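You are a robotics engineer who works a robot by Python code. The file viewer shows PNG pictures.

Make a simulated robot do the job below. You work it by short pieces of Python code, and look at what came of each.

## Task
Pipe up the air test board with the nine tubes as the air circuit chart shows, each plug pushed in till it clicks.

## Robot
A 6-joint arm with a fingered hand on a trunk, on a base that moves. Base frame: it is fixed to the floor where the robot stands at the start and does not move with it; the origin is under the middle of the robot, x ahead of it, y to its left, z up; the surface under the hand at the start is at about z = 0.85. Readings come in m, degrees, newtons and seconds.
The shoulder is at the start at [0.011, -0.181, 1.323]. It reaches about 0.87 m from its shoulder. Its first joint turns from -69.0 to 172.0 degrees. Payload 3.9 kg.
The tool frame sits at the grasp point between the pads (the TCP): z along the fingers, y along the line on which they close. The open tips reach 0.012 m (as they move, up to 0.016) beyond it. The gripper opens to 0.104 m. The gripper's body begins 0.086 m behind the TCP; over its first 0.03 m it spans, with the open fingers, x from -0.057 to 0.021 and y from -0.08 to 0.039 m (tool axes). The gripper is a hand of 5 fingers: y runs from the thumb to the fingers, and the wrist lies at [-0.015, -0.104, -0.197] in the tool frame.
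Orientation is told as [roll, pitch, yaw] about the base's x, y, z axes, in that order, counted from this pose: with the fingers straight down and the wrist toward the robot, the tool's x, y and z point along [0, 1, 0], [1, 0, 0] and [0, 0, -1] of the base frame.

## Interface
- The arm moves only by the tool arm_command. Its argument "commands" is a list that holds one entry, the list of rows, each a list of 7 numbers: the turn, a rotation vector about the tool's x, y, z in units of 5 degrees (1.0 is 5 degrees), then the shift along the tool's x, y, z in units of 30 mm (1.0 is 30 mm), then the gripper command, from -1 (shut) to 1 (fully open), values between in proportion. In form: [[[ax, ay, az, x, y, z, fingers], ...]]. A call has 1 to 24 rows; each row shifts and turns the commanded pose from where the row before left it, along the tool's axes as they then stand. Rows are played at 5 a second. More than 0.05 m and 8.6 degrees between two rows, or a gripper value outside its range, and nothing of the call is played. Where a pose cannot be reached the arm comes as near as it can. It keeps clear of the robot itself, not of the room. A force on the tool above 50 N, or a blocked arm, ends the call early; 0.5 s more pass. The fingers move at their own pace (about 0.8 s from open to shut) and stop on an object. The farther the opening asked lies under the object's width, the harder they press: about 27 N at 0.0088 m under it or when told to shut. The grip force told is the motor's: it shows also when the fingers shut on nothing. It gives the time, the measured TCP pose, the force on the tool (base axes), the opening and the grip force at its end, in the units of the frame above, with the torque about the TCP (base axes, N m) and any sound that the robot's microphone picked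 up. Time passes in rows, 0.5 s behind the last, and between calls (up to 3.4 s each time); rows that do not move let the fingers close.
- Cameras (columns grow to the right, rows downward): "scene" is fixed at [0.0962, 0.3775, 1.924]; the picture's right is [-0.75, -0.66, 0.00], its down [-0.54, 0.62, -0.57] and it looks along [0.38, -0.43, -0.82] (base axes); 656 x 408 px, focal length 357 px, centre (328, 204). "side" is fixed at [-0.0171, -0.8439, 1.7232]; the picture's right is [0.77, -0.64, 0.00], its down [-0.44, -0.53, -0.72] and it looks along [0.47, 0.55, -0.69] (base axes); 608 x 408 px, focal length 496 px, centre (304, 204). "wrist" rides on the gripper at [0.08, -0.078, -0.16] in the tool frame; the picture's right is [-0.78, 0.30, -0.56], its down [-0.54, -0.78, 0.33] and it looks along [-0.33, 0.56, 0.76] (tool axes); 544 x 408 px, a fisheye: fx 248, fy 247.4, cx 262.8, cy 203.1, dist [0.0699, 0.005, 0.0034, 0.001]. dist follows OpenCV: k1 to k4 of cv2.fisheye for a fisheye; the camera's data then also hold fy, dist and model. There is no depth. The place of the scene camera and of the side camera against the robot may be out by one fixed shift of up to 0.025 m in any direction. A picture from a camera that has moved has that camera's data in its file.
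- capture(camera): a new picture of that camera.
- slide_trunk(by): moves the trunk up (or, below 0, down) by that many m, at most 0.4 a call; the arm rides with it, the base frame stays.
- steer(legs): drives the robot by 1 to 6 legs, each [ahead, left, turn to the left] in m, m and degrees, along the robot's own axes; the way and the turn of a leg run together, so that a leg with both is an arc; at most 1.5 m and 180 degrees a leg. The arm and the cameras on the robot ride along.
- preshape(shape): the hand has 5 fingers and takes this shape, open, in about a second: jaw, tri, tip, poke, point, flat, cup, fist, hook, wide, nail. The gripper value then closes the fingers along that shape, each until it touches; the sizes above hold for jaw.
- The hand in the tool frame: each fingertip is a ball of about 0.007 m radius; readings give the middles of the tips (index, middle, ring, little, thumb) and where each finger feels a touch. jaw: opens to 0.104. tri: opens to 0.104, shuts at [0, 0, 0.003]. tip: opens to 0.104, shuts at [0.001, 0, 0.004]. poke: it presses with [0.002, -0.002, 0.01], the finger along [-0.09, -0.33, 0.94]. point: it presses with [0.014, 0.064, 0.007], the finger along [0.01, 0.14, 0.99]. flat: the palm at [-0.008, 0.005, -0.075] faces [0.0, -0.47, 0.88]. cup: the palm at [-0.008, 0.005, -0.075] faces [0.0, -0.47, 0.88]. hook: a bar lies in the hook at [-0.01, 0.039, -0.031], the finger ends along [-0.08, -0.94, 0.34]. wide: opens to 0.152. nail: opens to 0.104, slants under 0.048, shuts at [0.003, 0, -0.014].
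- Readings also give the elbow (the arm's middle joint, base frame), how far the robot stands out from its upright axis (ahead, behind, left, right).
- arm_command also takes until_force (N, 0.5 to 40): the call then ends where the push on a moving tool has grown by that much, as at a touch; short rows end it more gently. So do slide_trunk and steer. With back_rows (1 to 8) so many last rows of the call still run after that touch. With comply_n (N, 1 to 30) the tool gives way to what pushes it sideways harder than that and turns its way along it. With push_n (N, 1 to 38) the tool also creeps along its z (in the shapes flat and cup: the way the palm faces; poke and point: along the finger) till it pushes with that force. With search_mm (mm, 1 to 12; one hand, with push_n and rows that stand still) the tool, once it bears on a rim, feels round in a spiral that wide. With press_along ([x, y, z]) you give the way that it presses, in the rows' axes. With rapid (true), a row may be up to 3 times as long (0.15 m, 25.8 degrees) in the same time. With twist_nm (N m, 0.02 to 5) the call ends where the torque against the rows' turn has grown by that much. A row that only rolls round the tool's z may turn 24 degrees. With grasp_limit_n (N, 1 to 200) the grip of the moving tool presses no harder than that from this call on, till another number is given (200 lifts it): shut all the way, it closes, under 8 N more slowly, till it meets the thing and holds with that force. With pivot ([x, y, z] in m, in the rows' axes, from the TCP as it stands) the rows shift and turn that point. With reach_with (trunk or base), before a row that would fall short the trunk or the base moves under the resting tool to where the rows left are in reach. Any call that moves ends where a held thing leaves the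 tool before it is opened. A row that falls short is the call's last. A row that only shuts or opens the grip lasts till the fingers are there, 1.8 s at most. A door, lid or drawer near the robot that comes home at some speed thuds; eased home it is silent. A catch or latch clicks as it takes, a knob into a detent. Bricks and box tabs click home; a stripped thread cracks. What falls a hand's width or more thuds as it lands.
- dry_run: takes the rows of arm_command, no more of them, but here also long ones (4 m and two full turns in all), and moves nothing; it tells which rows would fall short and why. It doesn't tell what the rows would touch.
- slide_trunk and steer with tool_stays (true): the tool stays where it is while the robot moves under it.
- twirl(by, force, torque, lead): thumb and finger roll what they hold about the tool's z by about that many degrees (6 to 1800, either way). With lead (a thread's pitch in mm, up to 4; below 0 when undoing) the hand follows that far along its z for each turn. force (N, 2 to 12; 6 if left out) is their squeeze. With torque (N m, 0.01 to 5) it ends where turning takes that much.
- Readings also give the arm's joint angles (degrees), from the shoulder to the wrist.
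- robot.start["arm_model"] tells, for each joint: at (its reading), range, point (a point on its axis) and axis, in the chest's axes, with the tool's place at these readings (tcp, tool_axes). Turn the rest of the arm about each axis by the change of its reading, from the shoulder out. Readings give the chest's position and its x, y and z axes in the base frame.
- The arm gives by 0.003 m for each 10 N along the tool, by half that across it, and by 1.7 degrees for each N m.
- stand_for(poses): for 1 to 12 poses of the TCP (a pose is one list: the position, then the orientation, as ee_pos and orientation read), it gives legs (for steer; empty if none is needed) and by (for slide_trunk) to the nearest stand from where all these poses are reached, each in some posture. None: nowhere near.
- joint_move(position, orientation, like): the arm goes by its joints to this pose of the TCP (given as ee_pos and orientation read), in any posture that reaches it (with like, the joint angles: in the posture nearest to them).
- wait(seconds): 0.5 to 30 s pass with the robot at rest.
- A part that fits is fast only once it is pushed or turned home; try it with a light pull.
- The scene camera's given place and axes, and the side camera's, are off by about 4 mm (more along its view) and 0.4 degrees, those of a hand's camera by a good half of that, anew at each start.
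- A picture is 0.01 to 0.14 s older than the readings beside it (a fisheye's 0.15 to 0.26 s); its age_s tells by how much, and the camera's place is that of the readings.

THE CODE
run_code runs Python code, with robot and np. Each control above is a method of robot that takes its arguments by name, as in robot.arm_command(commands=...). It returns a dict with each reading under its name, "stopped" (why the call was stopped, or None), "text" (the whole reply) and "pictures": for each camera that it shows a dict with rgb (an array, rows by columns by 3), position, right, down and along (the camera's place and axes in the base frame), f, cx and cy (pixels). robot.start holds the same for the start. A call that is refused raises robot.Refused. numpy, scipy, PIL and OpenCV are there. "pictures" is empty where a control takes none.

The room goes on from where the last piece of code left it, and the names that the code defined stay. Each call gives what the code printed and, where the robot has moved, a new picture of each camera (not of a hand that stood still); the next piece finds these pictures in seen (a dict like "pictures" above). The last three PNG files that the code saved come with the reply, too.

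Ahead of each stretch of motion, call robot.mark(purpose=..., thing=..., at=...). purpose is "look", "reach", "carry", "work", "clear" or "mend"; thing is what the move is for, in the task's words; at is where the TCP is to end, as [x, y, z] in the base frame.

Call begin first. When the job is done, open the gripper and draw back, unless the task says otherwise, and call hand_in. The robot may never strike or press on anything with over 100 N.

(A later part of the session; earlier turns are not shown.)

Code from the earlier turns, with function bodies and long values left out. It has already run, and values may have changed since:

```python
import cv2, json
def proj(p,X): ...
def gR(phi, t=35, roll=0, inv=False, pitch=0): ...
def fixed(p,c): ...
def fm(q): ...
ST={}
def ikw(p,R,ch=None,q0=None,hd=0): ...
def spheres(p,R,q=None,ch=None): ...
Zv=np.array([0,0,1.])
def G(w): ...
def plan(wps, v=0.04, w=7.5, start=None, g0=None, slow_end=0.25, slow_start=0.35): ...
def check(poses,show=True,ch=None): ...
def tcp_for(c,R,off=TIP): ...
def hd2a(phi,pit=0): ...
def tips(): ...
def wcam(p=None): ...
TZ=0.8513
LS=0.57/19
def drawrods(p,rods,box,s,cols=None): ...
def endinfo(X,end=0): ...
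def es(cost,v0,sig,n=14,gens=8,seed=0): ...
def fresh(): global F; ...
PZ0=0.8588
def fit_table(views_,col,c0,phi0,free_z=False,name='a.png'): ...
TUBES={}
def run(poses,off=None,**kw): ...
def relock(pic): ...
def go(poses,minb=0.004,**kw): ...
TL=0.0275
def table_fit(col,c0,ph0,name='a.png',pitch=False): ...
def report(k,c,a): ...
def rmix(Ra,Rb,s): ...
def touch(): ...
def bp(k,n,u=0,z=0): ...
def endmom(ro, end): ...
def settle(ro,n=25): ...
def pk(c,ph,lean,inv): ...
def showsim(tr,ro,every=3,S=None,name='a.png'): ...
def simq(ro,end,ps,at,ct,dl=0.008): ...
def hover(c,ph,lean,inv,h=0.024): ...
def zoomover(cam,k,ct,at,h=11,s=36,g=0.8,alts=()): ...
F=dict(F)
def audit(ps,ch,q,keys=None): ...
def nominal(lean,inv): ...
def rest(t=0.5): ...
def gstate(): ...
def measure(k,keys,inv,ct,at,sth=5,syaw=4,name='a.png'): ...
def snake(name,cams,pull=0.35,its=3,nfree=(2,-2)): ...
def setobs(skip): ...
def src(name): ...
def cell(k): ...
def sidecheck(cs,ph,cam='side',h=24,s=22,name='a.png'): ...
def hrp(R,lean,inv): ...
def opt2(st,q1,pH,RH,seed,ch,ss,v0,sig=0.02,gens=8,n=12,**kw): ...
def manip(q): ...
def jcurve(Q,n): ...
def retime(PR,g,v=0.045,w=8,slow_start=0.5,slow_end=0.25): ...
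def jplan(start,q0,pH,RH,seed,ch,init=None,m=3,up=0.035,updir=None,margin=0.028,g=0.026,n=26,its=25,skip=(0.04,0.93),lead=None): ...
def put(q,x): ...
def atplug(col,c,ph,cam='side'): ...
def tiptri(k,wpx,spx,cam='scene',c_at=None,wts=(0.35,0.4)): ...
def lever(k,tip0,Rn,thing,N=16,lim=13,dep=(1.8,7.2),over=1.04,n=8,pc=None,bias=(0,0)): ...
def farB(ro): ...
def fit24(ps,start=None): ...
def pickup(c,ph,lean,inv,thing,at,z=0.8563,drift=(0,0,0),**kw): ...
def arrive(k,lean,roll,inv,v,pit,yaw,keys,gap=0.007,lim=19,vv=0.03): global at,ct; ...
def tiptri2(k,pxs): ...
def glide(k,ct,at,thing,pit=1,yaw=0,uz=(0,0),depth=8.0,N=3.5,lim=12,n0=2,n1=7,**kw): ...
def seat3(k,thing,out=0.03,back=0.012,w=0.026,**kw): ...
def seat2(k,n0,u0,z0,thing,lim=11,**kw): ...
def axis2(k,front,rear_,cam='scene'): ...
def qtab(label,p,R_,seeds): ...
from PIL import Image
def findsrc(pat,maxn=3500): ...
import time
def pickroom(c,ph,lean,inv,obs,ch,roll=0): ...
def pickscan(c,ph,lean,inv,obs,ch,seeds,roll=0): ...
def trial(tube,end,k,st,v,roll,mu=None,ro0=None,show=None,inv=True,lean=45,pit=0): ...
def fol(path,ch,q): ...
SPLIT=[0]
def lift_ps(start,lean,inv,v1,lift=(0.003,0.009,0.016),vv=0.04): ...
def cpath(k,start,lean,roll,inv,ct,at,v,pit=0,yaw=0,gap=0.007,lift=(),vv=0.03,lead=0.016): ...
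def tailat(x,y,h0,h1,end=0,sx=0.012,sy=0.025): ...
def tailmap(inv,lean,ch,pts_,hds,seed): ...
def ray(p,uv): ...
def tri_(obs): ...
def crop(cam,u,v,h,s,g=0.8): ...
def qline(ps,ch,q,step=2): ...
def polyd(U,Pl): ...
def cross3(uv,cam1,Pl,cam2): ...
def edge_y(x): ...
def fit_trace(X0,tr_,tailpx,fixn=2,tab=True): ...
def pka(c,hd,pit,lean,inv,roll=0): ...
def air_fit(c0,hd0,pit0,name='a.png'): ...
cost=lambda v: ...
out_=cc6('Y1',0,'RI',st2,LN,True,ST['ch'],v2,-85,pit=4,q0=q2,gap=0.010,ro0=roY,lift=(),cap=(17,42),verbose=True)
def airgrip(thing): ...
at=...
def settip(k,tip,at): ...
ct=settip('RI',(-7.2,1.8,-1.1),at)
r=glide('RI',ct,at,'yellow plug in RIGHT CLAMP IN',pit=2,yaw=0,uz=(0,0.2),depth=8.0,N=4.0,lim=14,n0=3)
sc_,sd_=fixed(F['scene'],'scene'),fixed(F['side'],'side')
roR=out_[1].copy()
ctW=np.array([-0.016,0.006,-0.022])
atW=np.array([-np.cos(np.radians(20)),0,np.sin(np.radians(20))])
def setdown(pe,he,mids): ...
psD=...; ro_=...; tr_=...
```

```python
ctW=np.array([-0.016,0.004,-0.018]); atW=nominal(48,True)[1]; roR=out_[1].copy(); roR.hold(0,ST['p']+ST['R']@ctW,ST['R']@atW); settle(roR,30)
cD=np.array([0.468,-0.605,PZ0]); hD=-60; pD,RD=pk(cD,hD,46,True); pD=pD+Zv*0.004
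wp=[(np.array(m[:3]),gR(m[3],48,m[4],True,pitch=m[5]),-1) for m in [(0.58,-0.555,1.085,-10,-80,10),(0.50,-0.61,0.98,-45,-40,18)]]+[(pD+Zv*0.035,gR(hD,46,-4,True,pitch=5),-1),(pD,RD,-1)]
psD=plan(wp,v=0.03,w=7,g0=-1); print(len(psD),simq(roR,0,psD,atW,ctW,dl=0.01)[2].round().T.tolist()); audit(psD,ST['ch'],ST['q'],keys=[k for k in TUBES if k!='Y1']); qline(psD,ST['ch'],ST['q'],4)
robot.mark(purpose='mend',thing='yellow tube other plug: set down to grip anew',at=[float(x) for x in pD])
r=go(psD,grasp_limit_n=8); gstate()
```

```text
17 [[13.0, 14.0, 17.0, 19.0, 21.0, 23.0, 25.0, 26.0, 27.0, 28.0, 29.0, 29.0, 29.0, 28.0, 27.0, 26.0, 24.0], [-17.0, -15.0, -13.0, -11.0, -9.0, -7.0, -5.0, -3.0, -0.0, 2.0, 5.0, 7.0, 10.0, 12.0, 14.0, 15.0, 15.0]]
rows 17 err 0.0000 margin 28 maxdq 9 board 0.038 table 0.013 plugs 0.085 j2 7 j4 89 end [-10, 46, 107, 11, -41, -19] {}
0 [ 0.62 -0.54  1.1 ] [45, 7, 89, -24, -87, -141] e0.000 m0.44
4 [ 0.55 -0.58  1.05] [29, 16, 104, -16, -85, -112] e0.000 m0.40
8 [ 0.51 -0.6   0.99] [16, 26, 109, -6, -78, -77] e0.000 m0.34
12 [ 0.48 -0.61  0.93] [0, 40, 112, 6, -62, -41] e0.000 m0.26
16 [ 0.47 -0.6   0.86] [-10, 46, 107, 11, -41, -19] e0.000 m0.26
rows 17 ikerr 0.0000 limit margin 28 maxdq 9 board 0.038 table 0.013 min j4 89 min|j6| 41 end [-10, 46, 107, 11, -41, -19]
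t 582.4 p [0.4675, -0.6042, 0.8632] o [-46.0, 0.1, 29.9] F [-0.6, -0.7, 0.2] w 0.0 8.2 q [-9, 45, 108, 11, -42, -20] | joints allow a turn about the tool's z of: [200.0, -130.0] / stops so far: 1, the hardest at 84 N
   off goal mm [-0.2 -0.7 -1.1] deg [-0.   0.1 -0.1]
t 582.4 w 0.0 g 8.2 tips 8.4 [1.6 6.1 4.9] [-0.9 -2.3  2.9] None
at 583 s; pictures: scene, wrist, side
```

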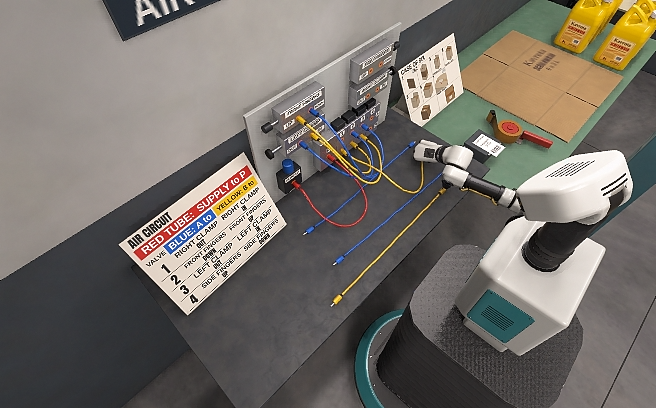

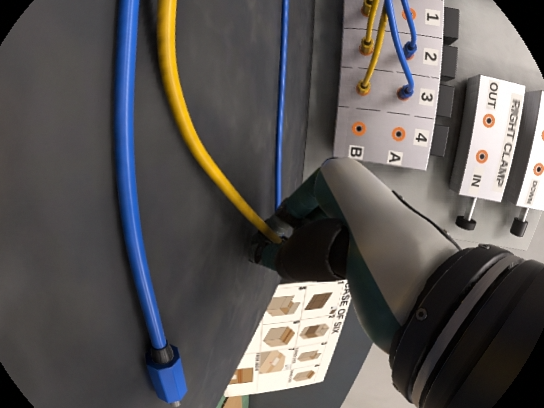

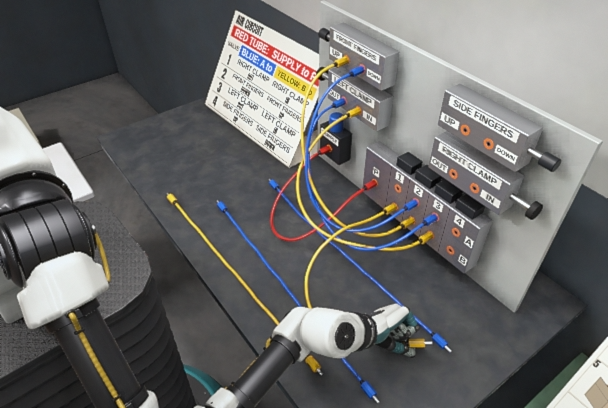

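```python
fresh(); sc_,sd_=fixed(F['scene'],'scene'),fixed(F['side'],'side'); wc=wcam(F['wrist'])
im=crop('side',412,340,26,16,0.7)
for X in tips(): e=(proj(sd_,X[:3])[0]-[386,314])*16; cv2.circle(im,(int(e[0]),int(e[1])),int(0.0065*sd_['f']/((X[:3]-sd_['position'])@sd_['along'])*16),(255,0,255),1)
Image.fromarray(np.hstack([im,crop('wrist',270,240,52,8,0.5)])).save('a.png')
o=np.array(sd_['position'])
for uv in ((417,343),(430,343)):
    d=ray(sd_,uv); print([(o+d*(z-o[2])/d[2]).round(3).tolist() for z in (0.875,0.885,0.895)])
```

```text
[[0.482, -0.605, 0.875], [0.477, -0.608, 0.885], [0.471, -0.611, 0.895]]
[[0.501, -0.621, 0.875], [0.495, -0.624, 0.885], [0.489, -0.627, 0.895]]
at 585 s; pictures: a.png
```

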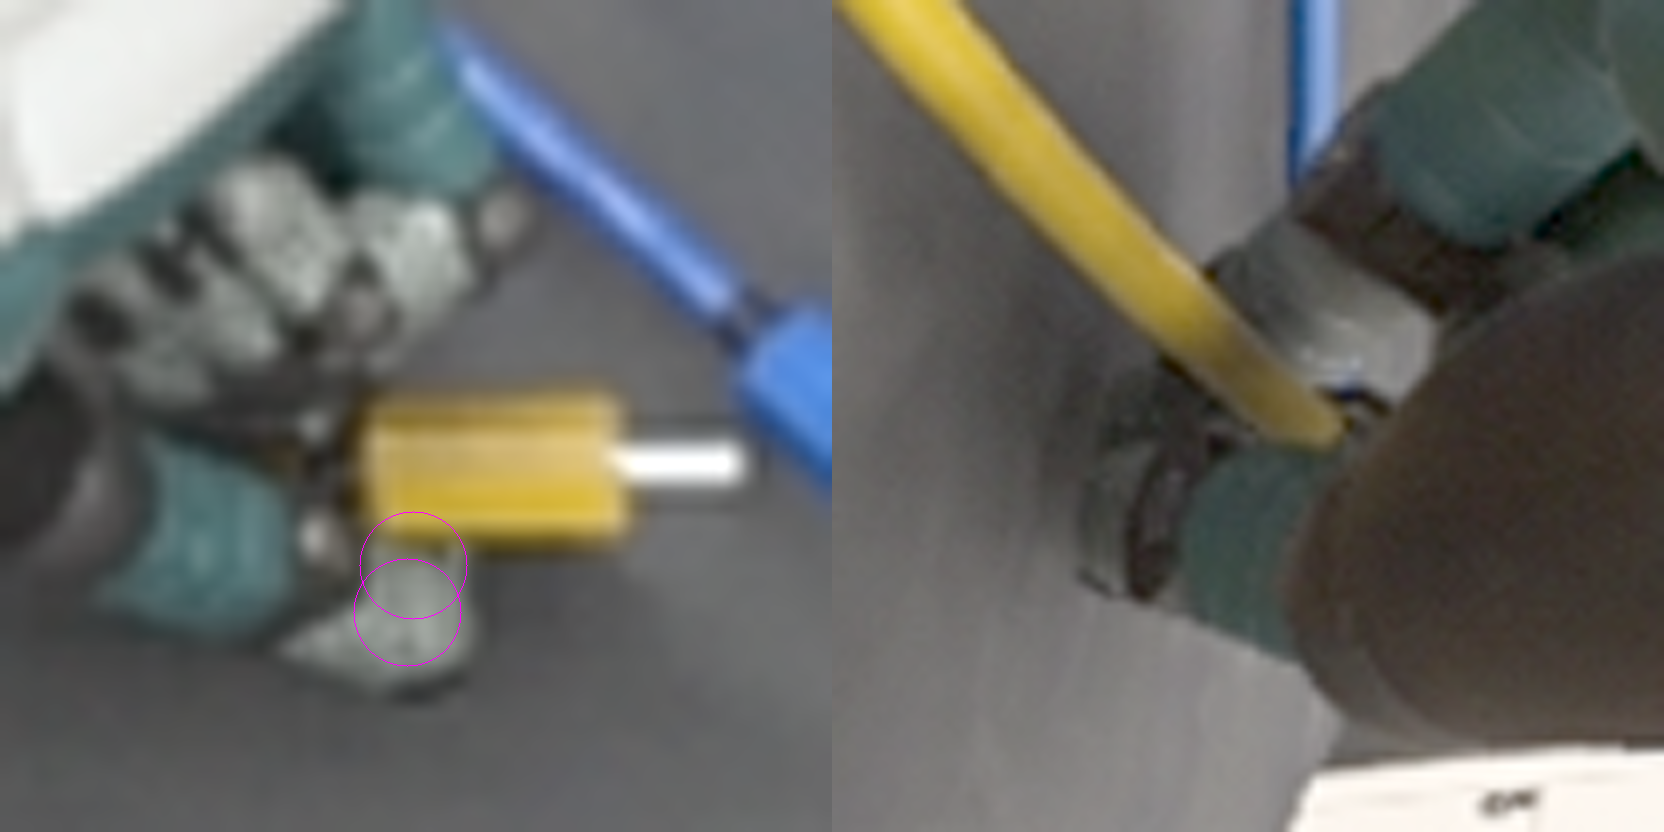

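```python
p_,R_=ST['p'].copy(),ST['R'].copy()
robot.mark(purpose='mend',thing='yellow tube other plug: set down to grip anew',at=[float(x) for x in p_])
r=run([(p_,R_,G(0.010)),(p_,R_,G(0.019)),(p_,R_,G(0.028))]); rest(); gstate()
fresh(); sc_,sd_=fixed(F['scene'],'scene'),fixed(F['side'],'side'); wc=wcam(F['wrist'])
im=crop('side',412,348,26,16,0.7)
for X in tips(): e=(proj(sd_,X[:3])[0]-[386,322])*16; cv2.circle(im,(int(e[0]),int(e[1])),int(0.0065*sd_['f']/((X[:3]-sd_['position'])@sd_['along'])*16),(255,0,255),1)
Image.fromarray(np.hstack([im,crop('wrist',260,245,52,8,0.5)])).save('a.png')
```

```text
t 586.7 p [0.4674, -0.6043, 0.8632] o [-46.0, 0.1, 29.9] F [-1.0, 0.3, -0.6] w 0.0282 0.0 q [-9, 45, 108, 11, -42, -20] | mean force: [-0.17, 0.16, -0.11] / joints allow a turn about the tool's z of: [200.0, -130.0] / stops so far: 1, the hardest at 84 N
   off goal mm [-0.1 -0.1  0. ] deg [0. 0. 0.]
t 587.2 w 28.3 g 0.0 tips 42.7 [ 0.3 20.8  4.3] [  0.3 -21.9   2.8] None
at 587 s; pictures: scene, wrist, side, a.png
```

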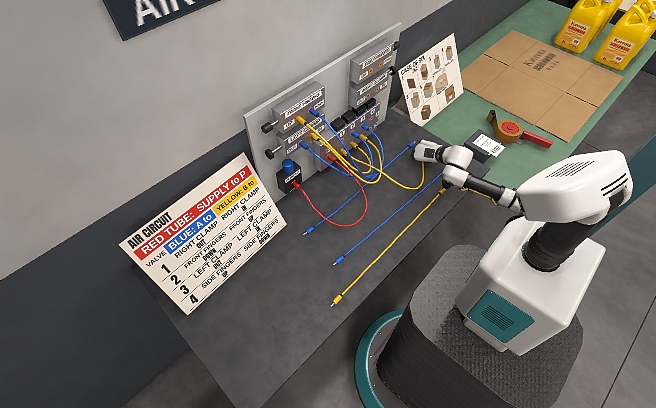

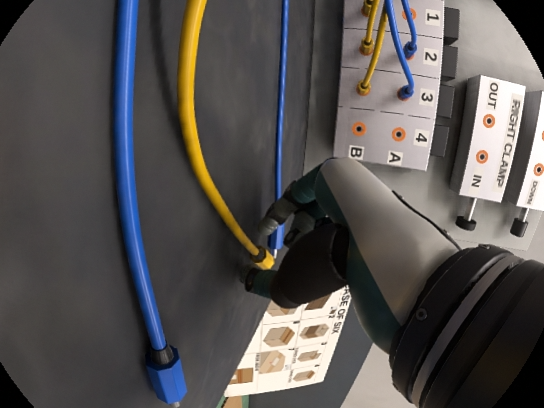

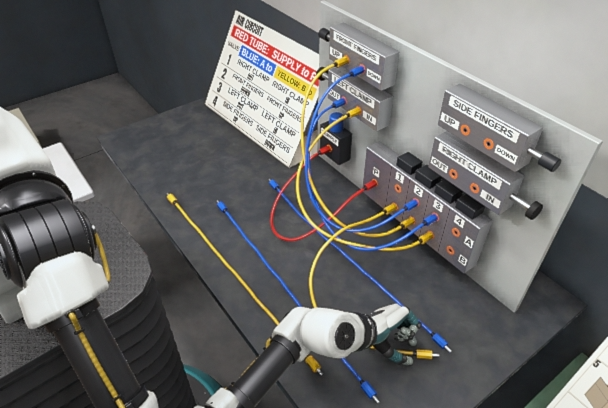

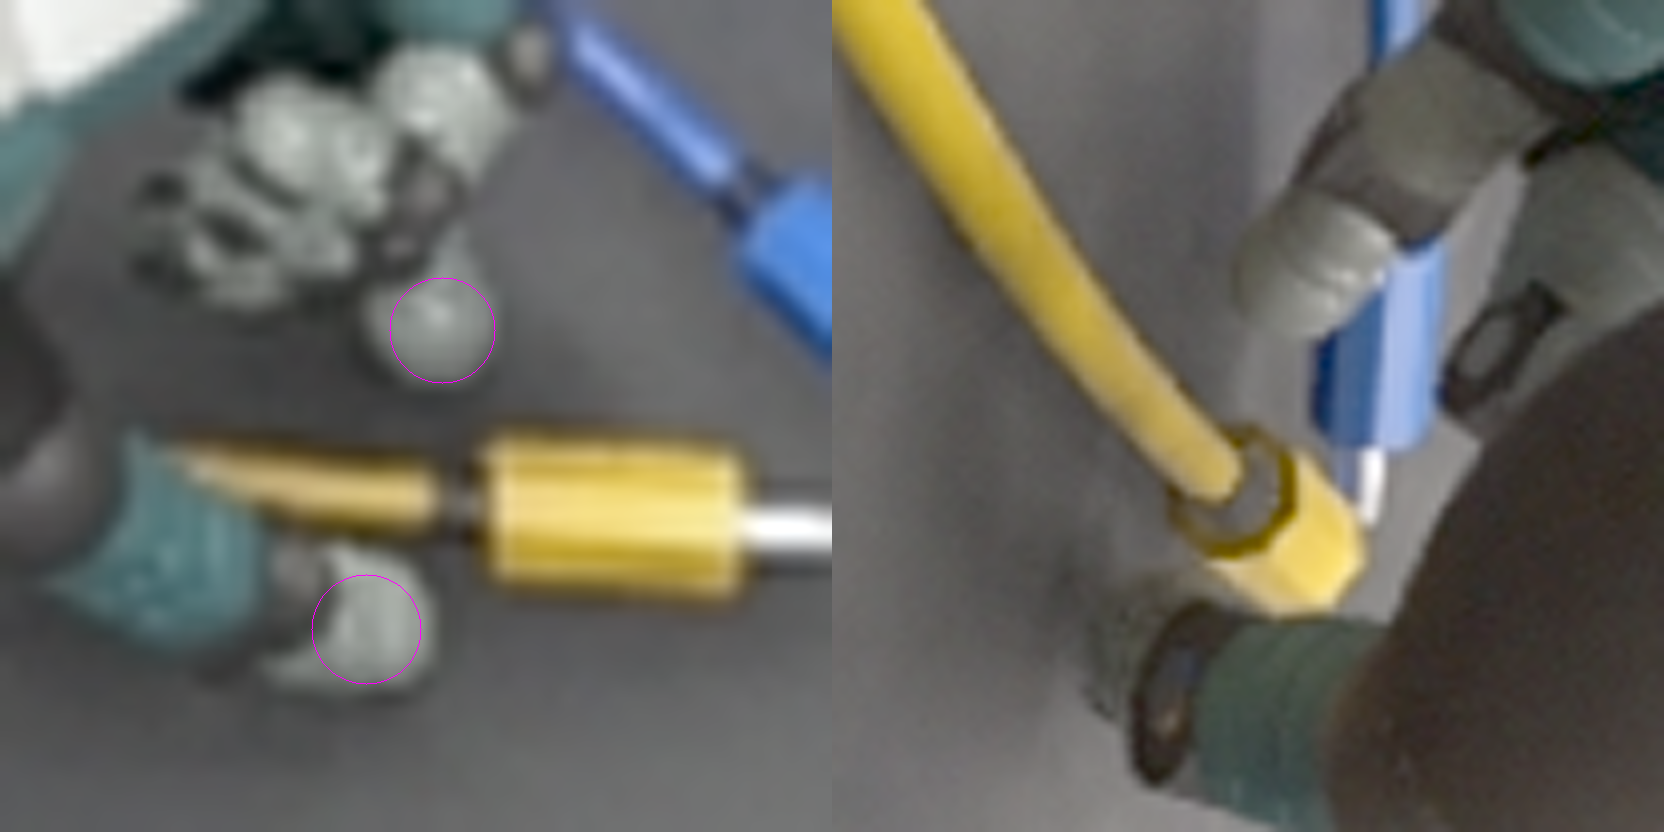

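```python
fresh(); sc_,sd_=F['scene'],F['side']
cY,phY=fit_table([sd_],'y',(0.487,-0.621),-45)
relock(F['wrist']); wc=wcam(F['wrist'])
cW,phW=table_fit('y',cY,phY,name='b.png')
Image.fromarray(np.hstack([F['side']['rgb'],F['wrist']['rgb']])).save('c.png')
print(ST['p'],hrp(ST['R'],True) if 1 else '', ST['r']['fingertips'])
```

```text
plug [ 0.4746 -0.6171  0.8588] heading -45.0 [-12.4   3.9   0. ]
plug [ 0.4761 -0.6187  0.8588] heading -47.3 [ 1.5 -1.6 -2.4]
refined [ 0.4776 -0.6197  0.8589] heading -46.2 [  1.4  -1.    1.2 -11.4   2.8   0.1] cost 0.28
Traceback (most recent call last):
  File "code417", line 6, in <module>
    print(ST['p'],hrp(ST['R'],True) if 1 else '', ST['r']['fingertips'])
                  ~~~^^^^^^^^^^^^^^
TypeError: hrp() missing 1 required positional argument: 'inv'
at 587 s; pictures: a.png, b.png, c.png
```

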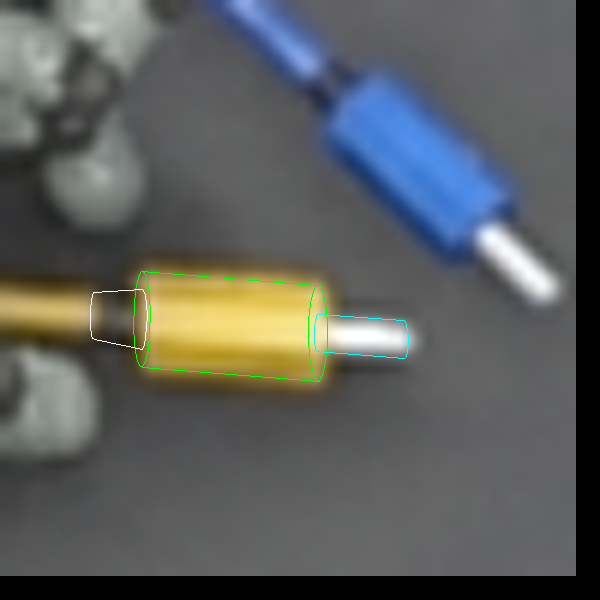

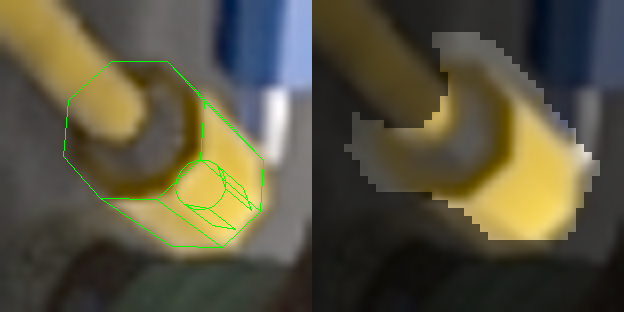

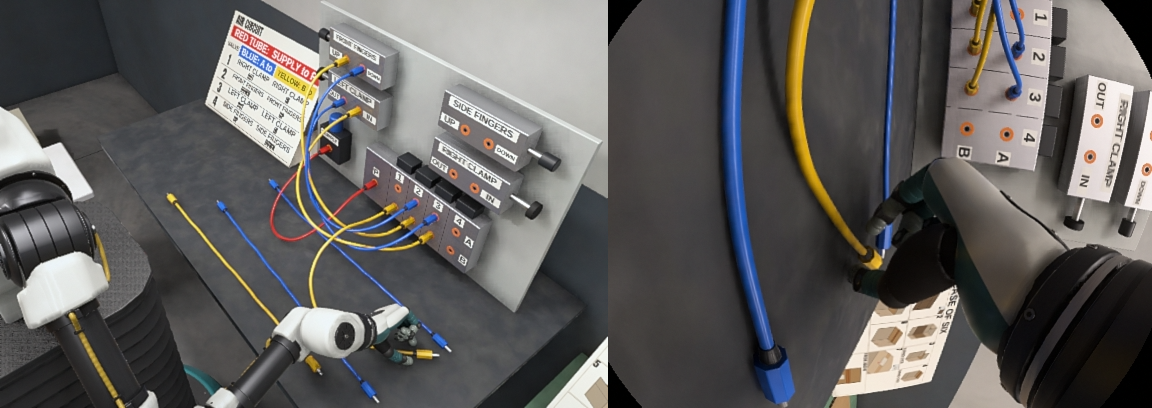

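```python
sdf=fixed(F['side'],'side'); scf=fixed(F['scene'],'scene')
cY,phY=fit_table([sdf],'y',(0.4746,-0.6171),-42,name='c.png')
sidecheck([cY,np.array([0.4776,-0.6197,PZ0])],phY,h=26,s=14)
im=crop(F['scene'],*proj(scf,cY)[0],30,10) if 0 else None
print(proj(scf,cY)); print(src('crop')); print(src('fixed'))
print(cell if 0 else '')
```

```text
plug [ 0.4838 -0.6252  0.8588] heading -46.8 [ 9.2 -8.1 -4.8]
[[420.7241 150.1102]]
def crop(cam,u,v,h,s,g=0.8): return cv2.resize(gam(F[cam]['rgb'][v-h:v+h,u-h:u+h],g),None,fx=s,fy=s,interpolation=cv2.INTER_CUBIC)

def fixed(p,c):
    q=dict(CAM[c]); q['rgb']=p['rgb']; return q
at 587 s; pictures: c.png, a.png
```

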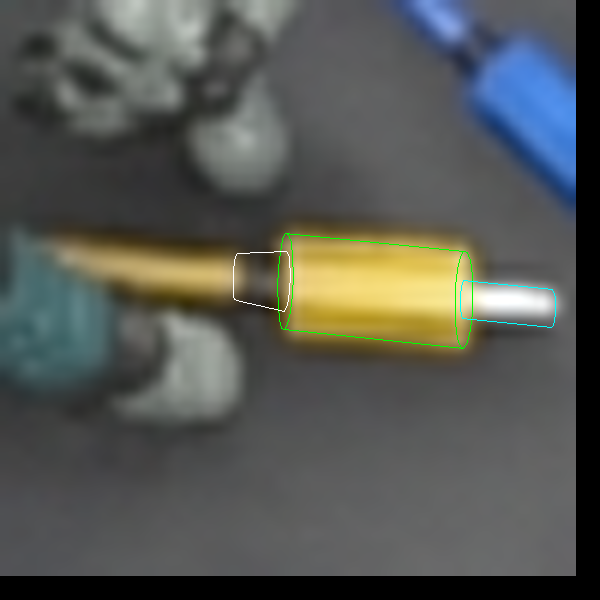

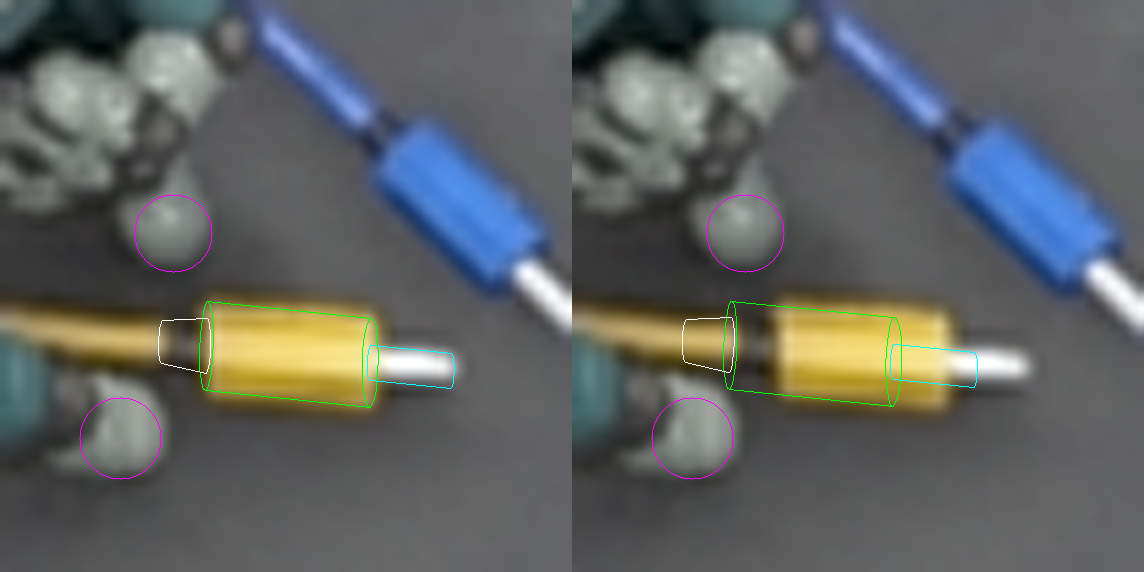

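```python
sc_,sd_=scf,sdf
cY=np.array([0.4838,-0.6252,PZ0]); phY=-44.5
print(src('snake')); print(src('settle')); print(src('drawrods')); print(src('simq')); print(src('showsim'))
for le in (42,46,50):
    p_,R_=pk(cY,phY,le,True); q_,e=ikw(p_,R_,ST['ch'],ST['q']); print(le,fm(q_),e,manip(q_))
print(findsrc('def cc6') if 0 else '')
import inspect
print(TUBES['Y1'].X.round(3), TUBES['Y1'].fix.keys())
```

```text
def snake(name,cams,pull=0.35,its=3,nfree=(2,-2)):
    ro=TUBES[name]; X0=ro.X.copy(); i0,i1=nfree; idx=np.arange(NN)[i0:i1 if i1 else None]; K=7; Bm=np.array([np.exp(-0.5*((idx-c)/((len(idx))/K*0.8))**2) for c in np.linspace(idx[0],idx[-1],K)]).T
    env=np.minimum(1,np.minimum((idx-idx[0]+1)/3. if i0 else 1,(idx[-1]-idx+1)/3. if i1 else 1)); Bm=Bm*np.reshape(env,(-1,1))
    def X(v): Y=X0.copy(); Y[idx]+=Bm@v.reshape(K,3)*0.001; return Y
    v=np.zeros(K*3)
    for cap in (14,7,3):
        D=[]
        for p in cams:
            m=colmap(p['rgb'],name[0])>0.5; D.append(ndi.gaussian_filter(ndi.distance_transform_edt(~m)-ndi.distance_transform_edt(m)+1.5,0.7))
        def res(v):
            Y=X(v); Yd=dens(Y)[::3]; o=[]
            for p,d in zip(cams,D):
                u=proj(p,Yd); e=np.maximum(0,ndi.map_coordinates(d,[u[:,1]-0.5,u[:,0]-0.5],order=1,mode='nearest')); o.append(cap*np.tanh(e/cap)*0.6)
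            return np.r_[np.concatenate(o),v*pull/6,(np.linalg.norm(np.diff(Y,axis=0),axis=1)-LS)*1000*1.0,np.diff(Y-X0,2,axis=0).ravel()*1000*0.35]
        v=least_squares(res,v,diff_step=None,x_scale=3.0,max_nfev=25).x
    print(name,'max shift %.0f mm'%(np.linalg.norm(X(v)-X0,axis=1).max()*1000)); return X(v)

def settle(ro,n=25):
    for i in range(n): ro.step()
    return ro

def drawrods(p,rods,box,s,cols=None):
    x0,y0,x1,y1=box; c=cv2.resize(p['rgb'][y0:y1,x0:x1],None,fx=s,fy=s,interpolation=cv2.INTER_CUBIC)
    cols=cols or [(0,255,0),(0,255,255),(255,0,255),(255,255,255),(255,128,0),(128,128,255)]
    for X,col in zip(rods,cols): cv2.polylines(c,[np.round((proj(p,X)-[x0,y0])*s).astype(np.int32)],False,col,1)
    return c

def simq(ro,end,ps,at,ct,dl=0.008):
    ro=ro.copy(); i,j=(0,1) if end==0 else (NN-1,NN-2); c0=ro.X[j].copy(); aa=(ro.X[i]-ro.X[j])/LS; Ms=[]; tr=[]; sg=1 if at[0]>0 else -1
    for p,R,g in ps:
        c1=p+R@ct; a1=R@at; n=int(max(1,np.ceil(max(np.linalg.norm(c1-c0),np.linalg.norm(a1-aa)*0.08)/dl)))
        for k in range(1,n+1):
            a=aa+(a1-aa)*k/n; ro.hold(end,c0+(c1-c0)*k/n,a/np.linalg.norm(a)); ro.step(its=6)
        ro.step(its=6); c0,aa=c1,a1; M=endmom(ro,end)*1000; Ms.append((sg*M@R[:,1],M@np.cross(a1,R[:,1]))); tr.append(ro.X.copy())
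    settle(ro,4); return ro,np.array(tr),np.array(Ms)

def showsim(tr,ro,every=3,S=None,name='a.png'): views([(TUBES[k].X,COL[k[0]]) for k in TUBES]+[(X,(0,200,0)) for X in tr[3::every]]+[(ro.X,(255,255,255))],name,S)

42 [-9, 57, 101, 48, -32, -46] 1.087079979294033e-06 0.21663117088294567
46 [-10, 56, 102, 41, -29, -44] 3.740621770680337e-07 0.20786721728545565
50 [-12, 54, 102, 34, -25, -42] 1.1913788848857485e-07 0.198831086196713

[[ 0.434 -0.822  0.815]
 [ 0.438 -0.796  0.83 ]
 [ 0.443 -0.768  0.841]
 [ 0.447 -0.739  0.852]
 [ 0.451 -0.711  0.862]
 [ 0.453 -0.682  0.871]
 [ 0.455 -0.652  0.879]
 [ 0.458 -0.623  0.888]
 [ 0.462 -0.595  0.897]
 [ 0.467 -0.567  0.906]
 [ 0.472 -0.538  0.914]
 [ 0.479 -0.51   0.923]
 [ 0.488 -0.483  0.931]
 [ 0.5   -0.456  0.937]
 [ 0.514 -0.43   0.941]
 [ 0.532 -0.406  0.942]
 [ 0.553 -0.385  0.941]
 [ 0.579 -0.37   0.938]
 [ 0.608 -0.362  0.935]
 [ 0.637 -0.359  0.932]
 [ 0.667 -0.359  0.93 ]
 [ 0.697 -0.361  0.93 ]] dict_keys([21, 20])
at 587 s; pictures: none, as the robot has not moved
```

```python
ro=TUBES['Y1']; Y1old=ro.X.copy()
ro2=ro.copy()
# move free end gradually to the measured plug
c0=ro2.X[1].copy(); a0_=(ro2.X[0]-ro2.X[1])/LS; a1=hd2a(phY)
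for s in np.linspace(0,1,40)[1:]:
    c=c0+(cY-c0)*s+Zv*0.10*np.sin(np.pi*s)**0.7; a=a0_+(a1-a0_)*s; a/=np.linalg.norm(a); ro2.hold(0,c,a); ro2.step(its=6)
settle(ro2,10)
print(ro2.X.round(3))
wc=wcam(F['wrist'])
ims=[drawrods(sd_,[ro2.X],(250,150,500,400),3),drawrods(sc_,[ro2.X],(280,70,530,320),3)]
Image.fromarray(np.hstack(ims)).save('a.png')
Image.fromarray(drawrods(wc,[ro2.X],(0,0,544,408),2)).save('b.png')
```

```text
[[ 0.505 -0.646  0.859]
 [ 0.484 -0.625  0.859]
 [ 0.462 -0.604  0.859]
 [ 0.441 -0.583  0.857]
 [ 0.42  -0.562  0.856]
 [ 0.402 -0.538  0.854]
 [ 0.388 -0.512  0.854]
 [ 0.378 -0.483  0.855]
 [ 0.376 -0.454  0.858]
 [ 0.381 -0.425  0.864]
 [ 0.393 -0.399  0.873]
 [ 0.412 -0.379  0.884]
 [ 0.435 -0.364  0.896]
 [ 0.461 -0.355  0.907]
 [ 0.489 -0.35   0.917]
 [ 0.518 -0.349  0.925]
 [ 0.548 -0.35   0.929]
 [ 0.578 -0.352  0.93 ]
 [ 0.608 -0.355  0.93 ]
 [ 0.637 -0.357  0.93 ]
 [ 0.667 -0.359  0.93 ]
 [ 0.697 -0.361  0.93 ]]
at 587 s; pictures: a.png, b.png
```

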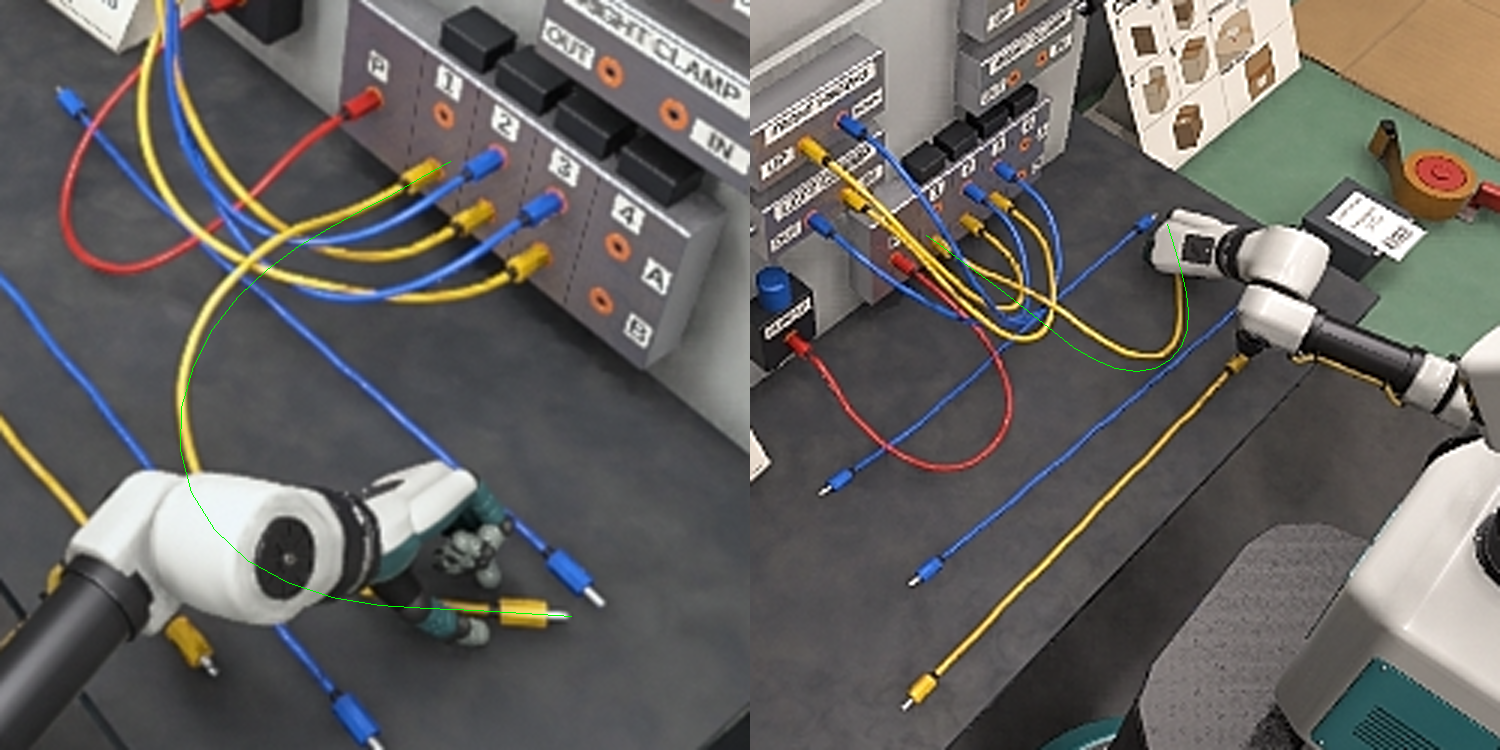

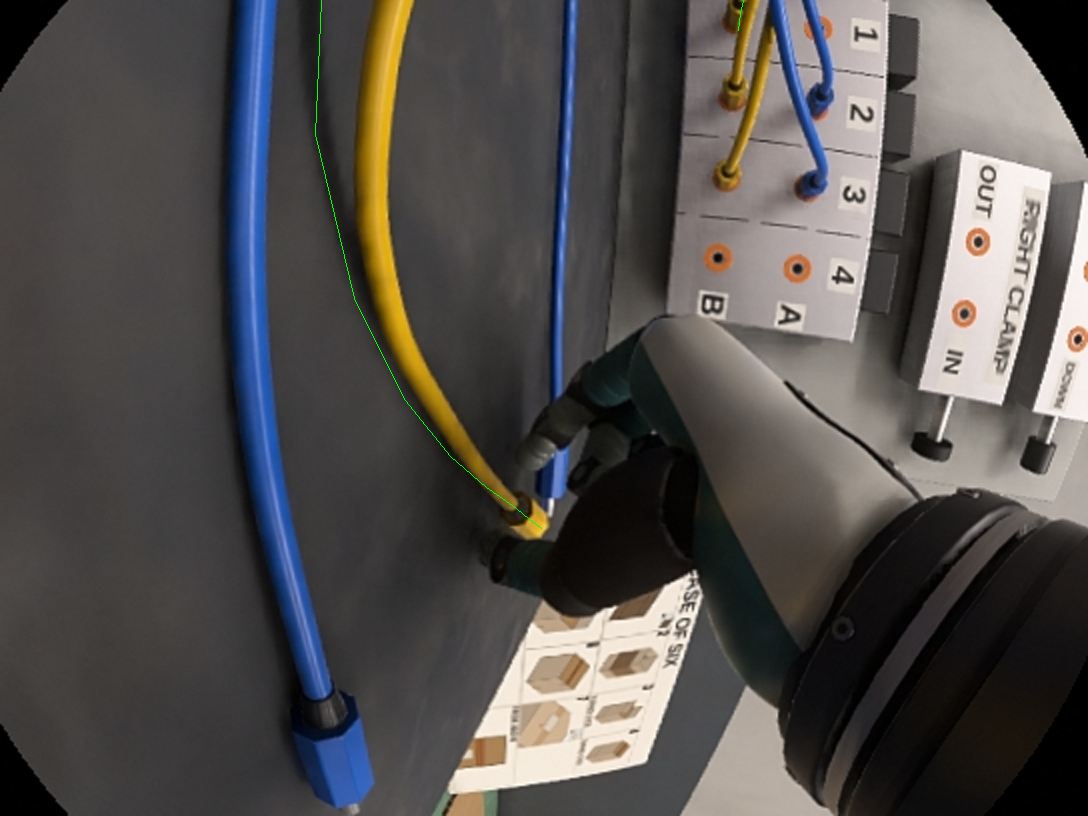

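```python
fx=dict(TUBES['Y1'].fix)
TUBES['Y1'].X=ro2.X.copy()
TUBES['Y1'].X=snake('Y1',[sc_,sd_,wc])
print(TUBES['Y1'].X.round(3)); print(TUBES['Y1'].fix.keys())
import inspect
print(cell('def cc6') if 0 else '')
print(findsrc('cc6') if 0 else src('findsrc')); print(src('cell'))
```

```text
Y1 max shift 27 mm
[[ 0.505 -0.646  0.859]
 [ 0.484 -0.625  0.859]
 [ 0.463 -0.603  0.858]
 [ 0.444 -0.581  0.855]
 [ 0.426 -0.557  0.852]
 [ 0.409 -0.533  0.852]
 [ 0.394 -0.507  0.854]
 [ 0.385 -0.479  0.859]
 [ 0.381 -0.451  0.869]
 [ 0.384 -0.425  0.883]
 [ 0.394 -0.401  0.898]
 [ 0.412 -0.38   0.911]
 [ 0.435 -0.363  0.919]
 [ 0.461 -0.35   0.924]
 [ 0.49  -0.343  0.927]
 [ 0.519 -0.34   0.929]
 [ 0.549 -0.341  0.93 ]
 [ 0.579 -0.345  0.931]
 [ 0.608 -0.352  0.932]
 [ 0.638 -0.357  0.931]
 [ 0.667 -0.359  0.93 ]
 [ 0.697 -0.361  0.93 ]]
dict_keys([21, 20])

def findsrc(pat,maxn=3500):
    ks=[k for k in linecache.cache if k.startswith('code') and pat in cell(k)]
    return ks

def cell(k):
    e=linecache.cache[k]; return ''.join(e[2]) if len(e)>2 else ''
at 587 s; pictures: none, as the robot has not moved
```

```python
LN=46; SPLIT[0]=0
st2=pk(cY,phY,LN,True); q2=ikw(st2[0],st2[1],ST['ch'],ST['q'])[0]
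cost=lambda v: cc6('Y1',0,'RI',st2,LN,True,ST['ch'],v,-85,pit=4,q0=q2,gap=0.010,cap=(15,40))
v0=[0.49,-0.66,0.95,-42,-30,18, 0.57,-0.62,1.07,-12,-80,18]
print(cost(v0)); t_=time.time()
best=es(cost,v0,[0.02,0.02,0.02,8,8,6]*2,n=12,gens=9); print(best[0],best[1].round(3).tolist(),time.time()-t_)
vRI=best[1].copy(); out_=cc6('Y1',0,'RI',st2,LN,True,ST['ch'],vRI,-85,pit=4,q0=q2,gap=0.010,cap=(15,40),verbose=True)
qline(out_[0],ST['ch'],q2)
```

```text
16.299706928104936
5.304256652984665 [0.479, -0.651, 0.907, -25.922, -33.332, 17.584, 0.558, -0.568, 1.075, 0.414, -94.44, 28.424] 37.62619495391846
cost 5.30 len 0.33 pen 0.00 hook 0.00 (up 0.000 hard 0.00) hand 0.00
 pivot [8, 11, 13, 12, 10, 8, 6, 4, 4, 3, 2, 3, 2, 2, 1, 2, 3, 6, 8, 9] 
 other [-1, 1, 1, -2, -6, -8, -10, -12, -14, -15, -16, -18, -19, -21, -24, -25, -26, -28, -28, -28] far end [ 0.667 -0.359  0.93  -3.67 ]
 twist [18, 21, 23, 20, 16, 12, 10, 8, 6, 5, 6, 6, 7, 10, 13, 16, 23, 31, 36, 36]
 hand-tube [142, 141, 137, 130, 123, 115, 105, 95, 85, 75, 69, 67, 69, 76, 82, 76, 73] 
 plug-tube [200, 201, 201, 199, 195, 189, 181, 172, 162, 152, 143, 139, 136, 133, 130, 130, 129] 
 tip [181, 180, 179, 179, 179, 177, 175, 171, 165, 157, 147, 134, 120, 105, 90, 71, 53, 36, 19, 7] 
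 own tube [49, 47, 45, 43, 41, 40, 40, 39, 39, 39, 39, 38, 39, 39, 41, 42, 42] []
rows 20 err 0.0000 margin 27 maxdq 8 board 0.031 table 0.012 plugs 0.084 j2 4 j4 85 end [47, 4, 85, -28, -86, -141] {}
0 [ 0.48 -0.62  0.86] [-11, 56, 102, 41, -29, -43] e0.000 m0.20
2 [ 0.48 -0.62  0.88] [-12, 59, 103, 40, -28, -39] e0.000 m0.18
4 [ 0.48 -0.63  0.89] [-11, 58, 105, 33, -33, -46] e0.000 m0.19
6 [ 0.49 -0.63  0.91] [-9, 55, 107, 25, -41, -56] e0.000 m0.20
8 [ 0.49 -0.63  0.93] [-4, 48, 109, 15, -50, -69] e0.000 m0.24
10 [ 0.51 -0.62  0.96] [3, 38, 110, 3, -59, -85] e0.000 m0.29
12 [ 0.53 -0.6   1.01] [10, 27, 109, -12, -62, -102] e0.000 m0.37
14 [ 0.55 -0.58  1.05] [19, 17, 105, -24, -64, -118] e0.000 m0.38
16 [ 0.59 -0.55  1.09] [31, 9, 100, -29, -74, -135] e0.000 m0.41
18 [ 0.62 -0.53  1.11] [44, 5, 89, -28, -86, -141] e0.000 m0.44
at 587 s; pictures: a.png
```

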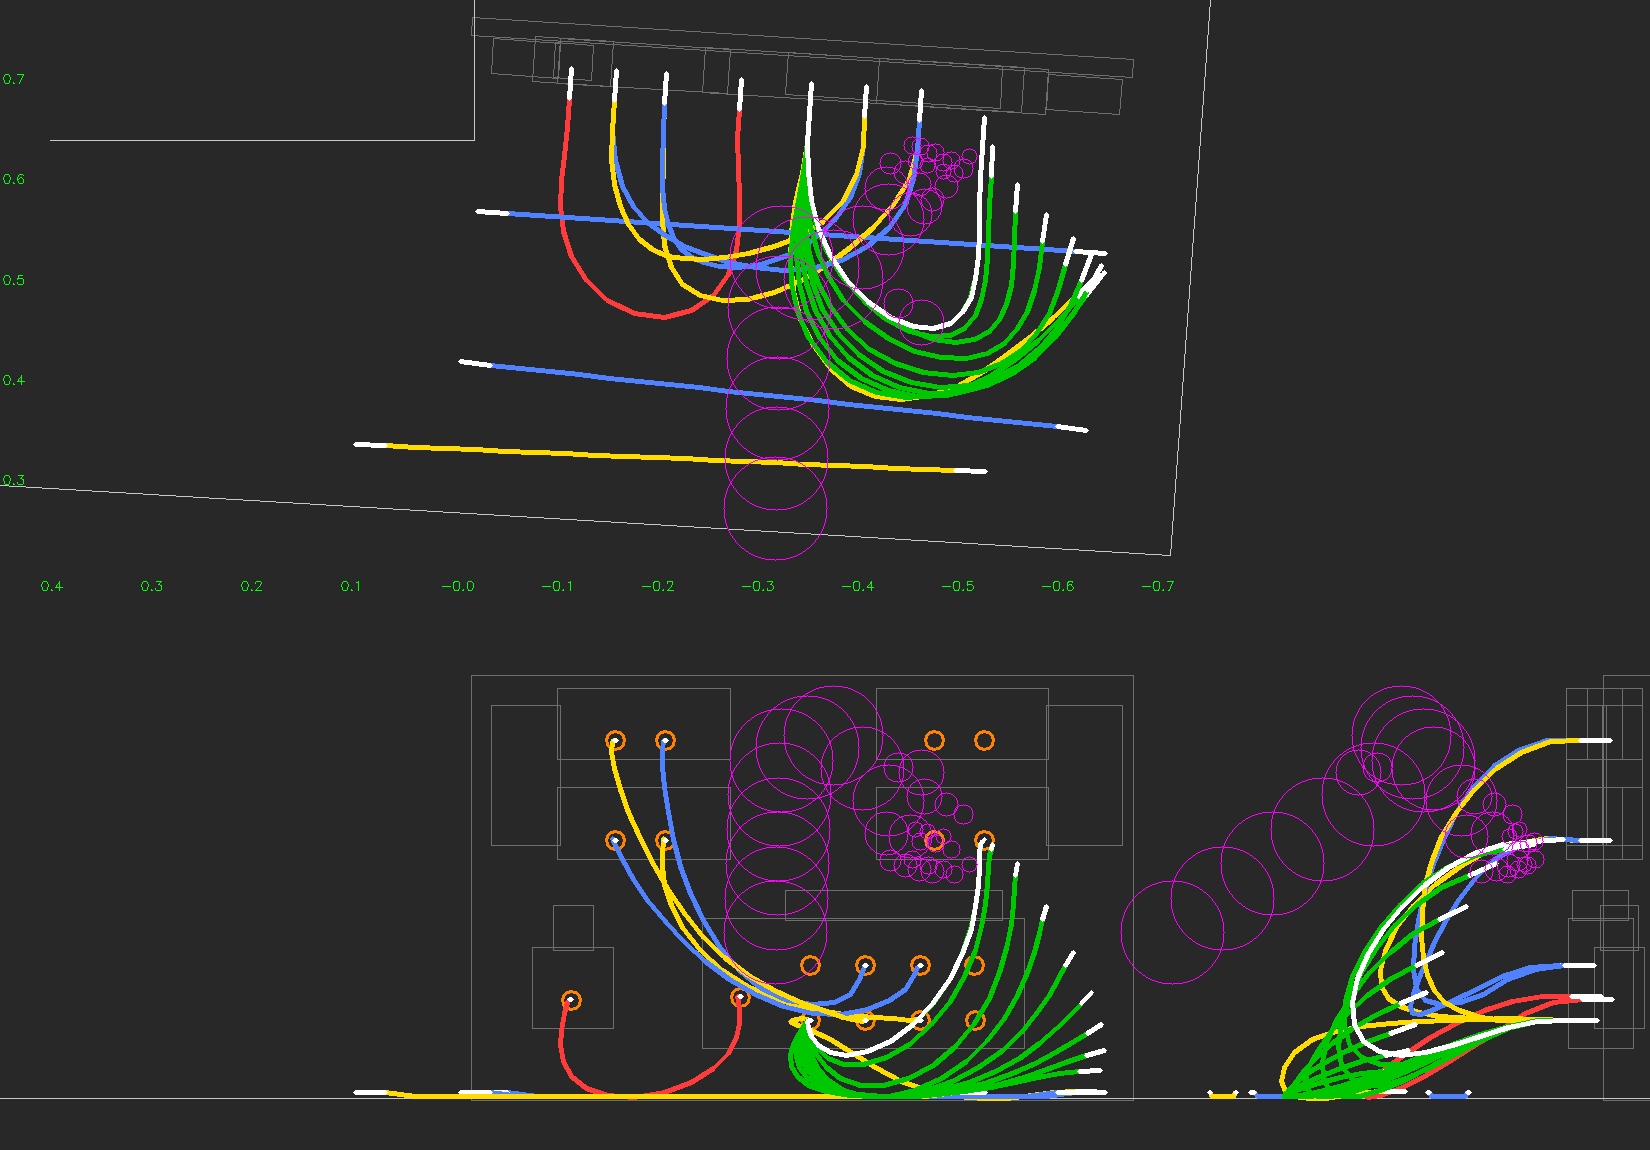

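```python
a_=hd2a(phY); l_=np.cross(Zv,a_)
def rel(X): d=np.array(X)[:3]-cY; return np.array([d@a_,d@l_,X[2]-TZ])*1000
for X in tips(): print(rel(X).round(1))
Rg=gR(phY,LN,0,True); pg=tcp_for(np.r_[(cY-a_*0.001)[:2],0.8558],Rg)
print(rel(pg).round(1), rel(ST['p']).round(1), hrp(ST['R'],LN,True))
pH,RH=hover(cY-a_*0.002,phY,LN,True,h=0.008)
ps=[(ST['p']+(pH-ST['p'])*[0.25,0.25,0.6]+l_*0.0,rmix(ST['R'],RH,0.45),G(0.030)),(ST['p']+(pH-ST['p'])*[0.65,0.65,1],rmix(ST['R'],RH,0.85),G(0.030)),(pH,RH,G(0.028))]
f0=np.array(ST['r']['fingertips'])
for p,R,g in ps: print([rel(p+R@f0[i]).round(1).tolist() for i in (0,4)], [round(float((p+R@f0[i]-np.array([0.5284,-0.6259,PZ0]))@np.array([1,0,0]))*1000) for i in range(4)])
print(check(ps))
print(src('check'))
```

```text
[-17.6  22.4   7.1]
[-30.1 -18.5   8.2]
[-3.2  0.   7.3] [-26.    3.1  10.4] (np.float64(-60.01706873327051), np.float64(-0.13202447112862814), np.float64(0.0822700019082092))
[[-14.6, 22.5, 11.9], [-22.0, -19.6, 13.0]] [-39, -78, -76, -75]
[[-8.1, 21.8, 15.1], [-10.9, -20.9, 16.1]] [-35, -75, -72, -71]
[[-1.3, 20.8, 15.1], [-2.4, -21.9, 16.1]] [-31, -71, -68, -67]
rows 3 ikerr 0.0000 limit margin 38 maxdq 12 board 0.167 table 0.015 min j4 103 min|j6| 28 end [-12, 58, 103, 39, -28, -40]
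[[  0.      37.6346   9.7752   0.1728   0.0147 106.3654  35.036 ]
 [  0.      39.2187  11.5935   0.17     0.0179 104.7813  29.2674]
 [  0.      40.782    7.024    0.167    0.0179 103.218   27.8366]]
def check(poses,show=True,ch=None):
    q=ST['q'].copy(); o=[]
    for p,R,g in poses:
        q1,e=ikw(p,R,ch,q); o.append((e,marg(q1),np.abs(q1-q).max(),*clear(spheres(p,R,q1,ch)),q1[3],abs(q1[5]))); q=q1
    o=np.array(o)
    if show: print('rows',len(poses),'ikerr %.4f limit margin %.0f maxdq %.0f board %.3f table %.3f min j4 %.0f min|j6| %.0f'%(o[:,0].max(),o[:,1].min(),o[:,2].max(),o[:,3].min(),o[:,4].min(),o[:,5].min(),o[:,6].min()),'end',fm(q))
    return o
at 587 s; pictures: none, as the robot has not moved
```

```python
robot.mark(purpose='mend',thing='yellow tube other plug',at=[float(x) for x in pg])
r=go(ps)
rest(); fresh(); sc_,sd_=fixed(F['scene'],'scene'),fixed(F['side'],'side')
cY2,phY2=fit_table([sd_],'y',cY,phY,name='c.png')
cW,phW,X_=atplug('y',cY,phY,'side'); print(X_)
```

```text
rows 3 ikerr 0.0000 limit margin 38 maxdq 12 board 0.167 table 0.015 min j4 103 min|j6| 28 end [-12, 58, 103, 39, -28, -40]
t 588.3 p [0.4803, -0.6218, 0.8719] o [-46.0, -0.4, 45.5] F [-0.2, -0.1, 0.4] w 0.0276 0.0 q [-13, 58, 104, 38, -28, -38] | joints allow a turn about the tool's z of: [20.0, -120.0] / stops so far: 1, the hardest at 84 N
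   off goal mm [-0.5  0.5  2.3] deg [ 0.3 -0.3  0. ]
plug [ 0.4857 -0.6247  0.8588] heading -46.0 [ 1.9  0.5 -1.5]
plug [ 0.4803 -0.6232  0.8588] heading -44.9 [-3.5  2.  -0.4]
refined [ 0.4811 -0.6238  0.8589] heading -45.6 [  0.8  -0.6  -0.7 -14.8   1.9   0.1] cost 0.18
tri [ 0.4843 -0.625   0.8578] [0.0, 0.1]
[ 0.4843 -0.625   0.8578]
at 589 s; pictures: scene, wrist, side, c.png, b.png, a.png
```

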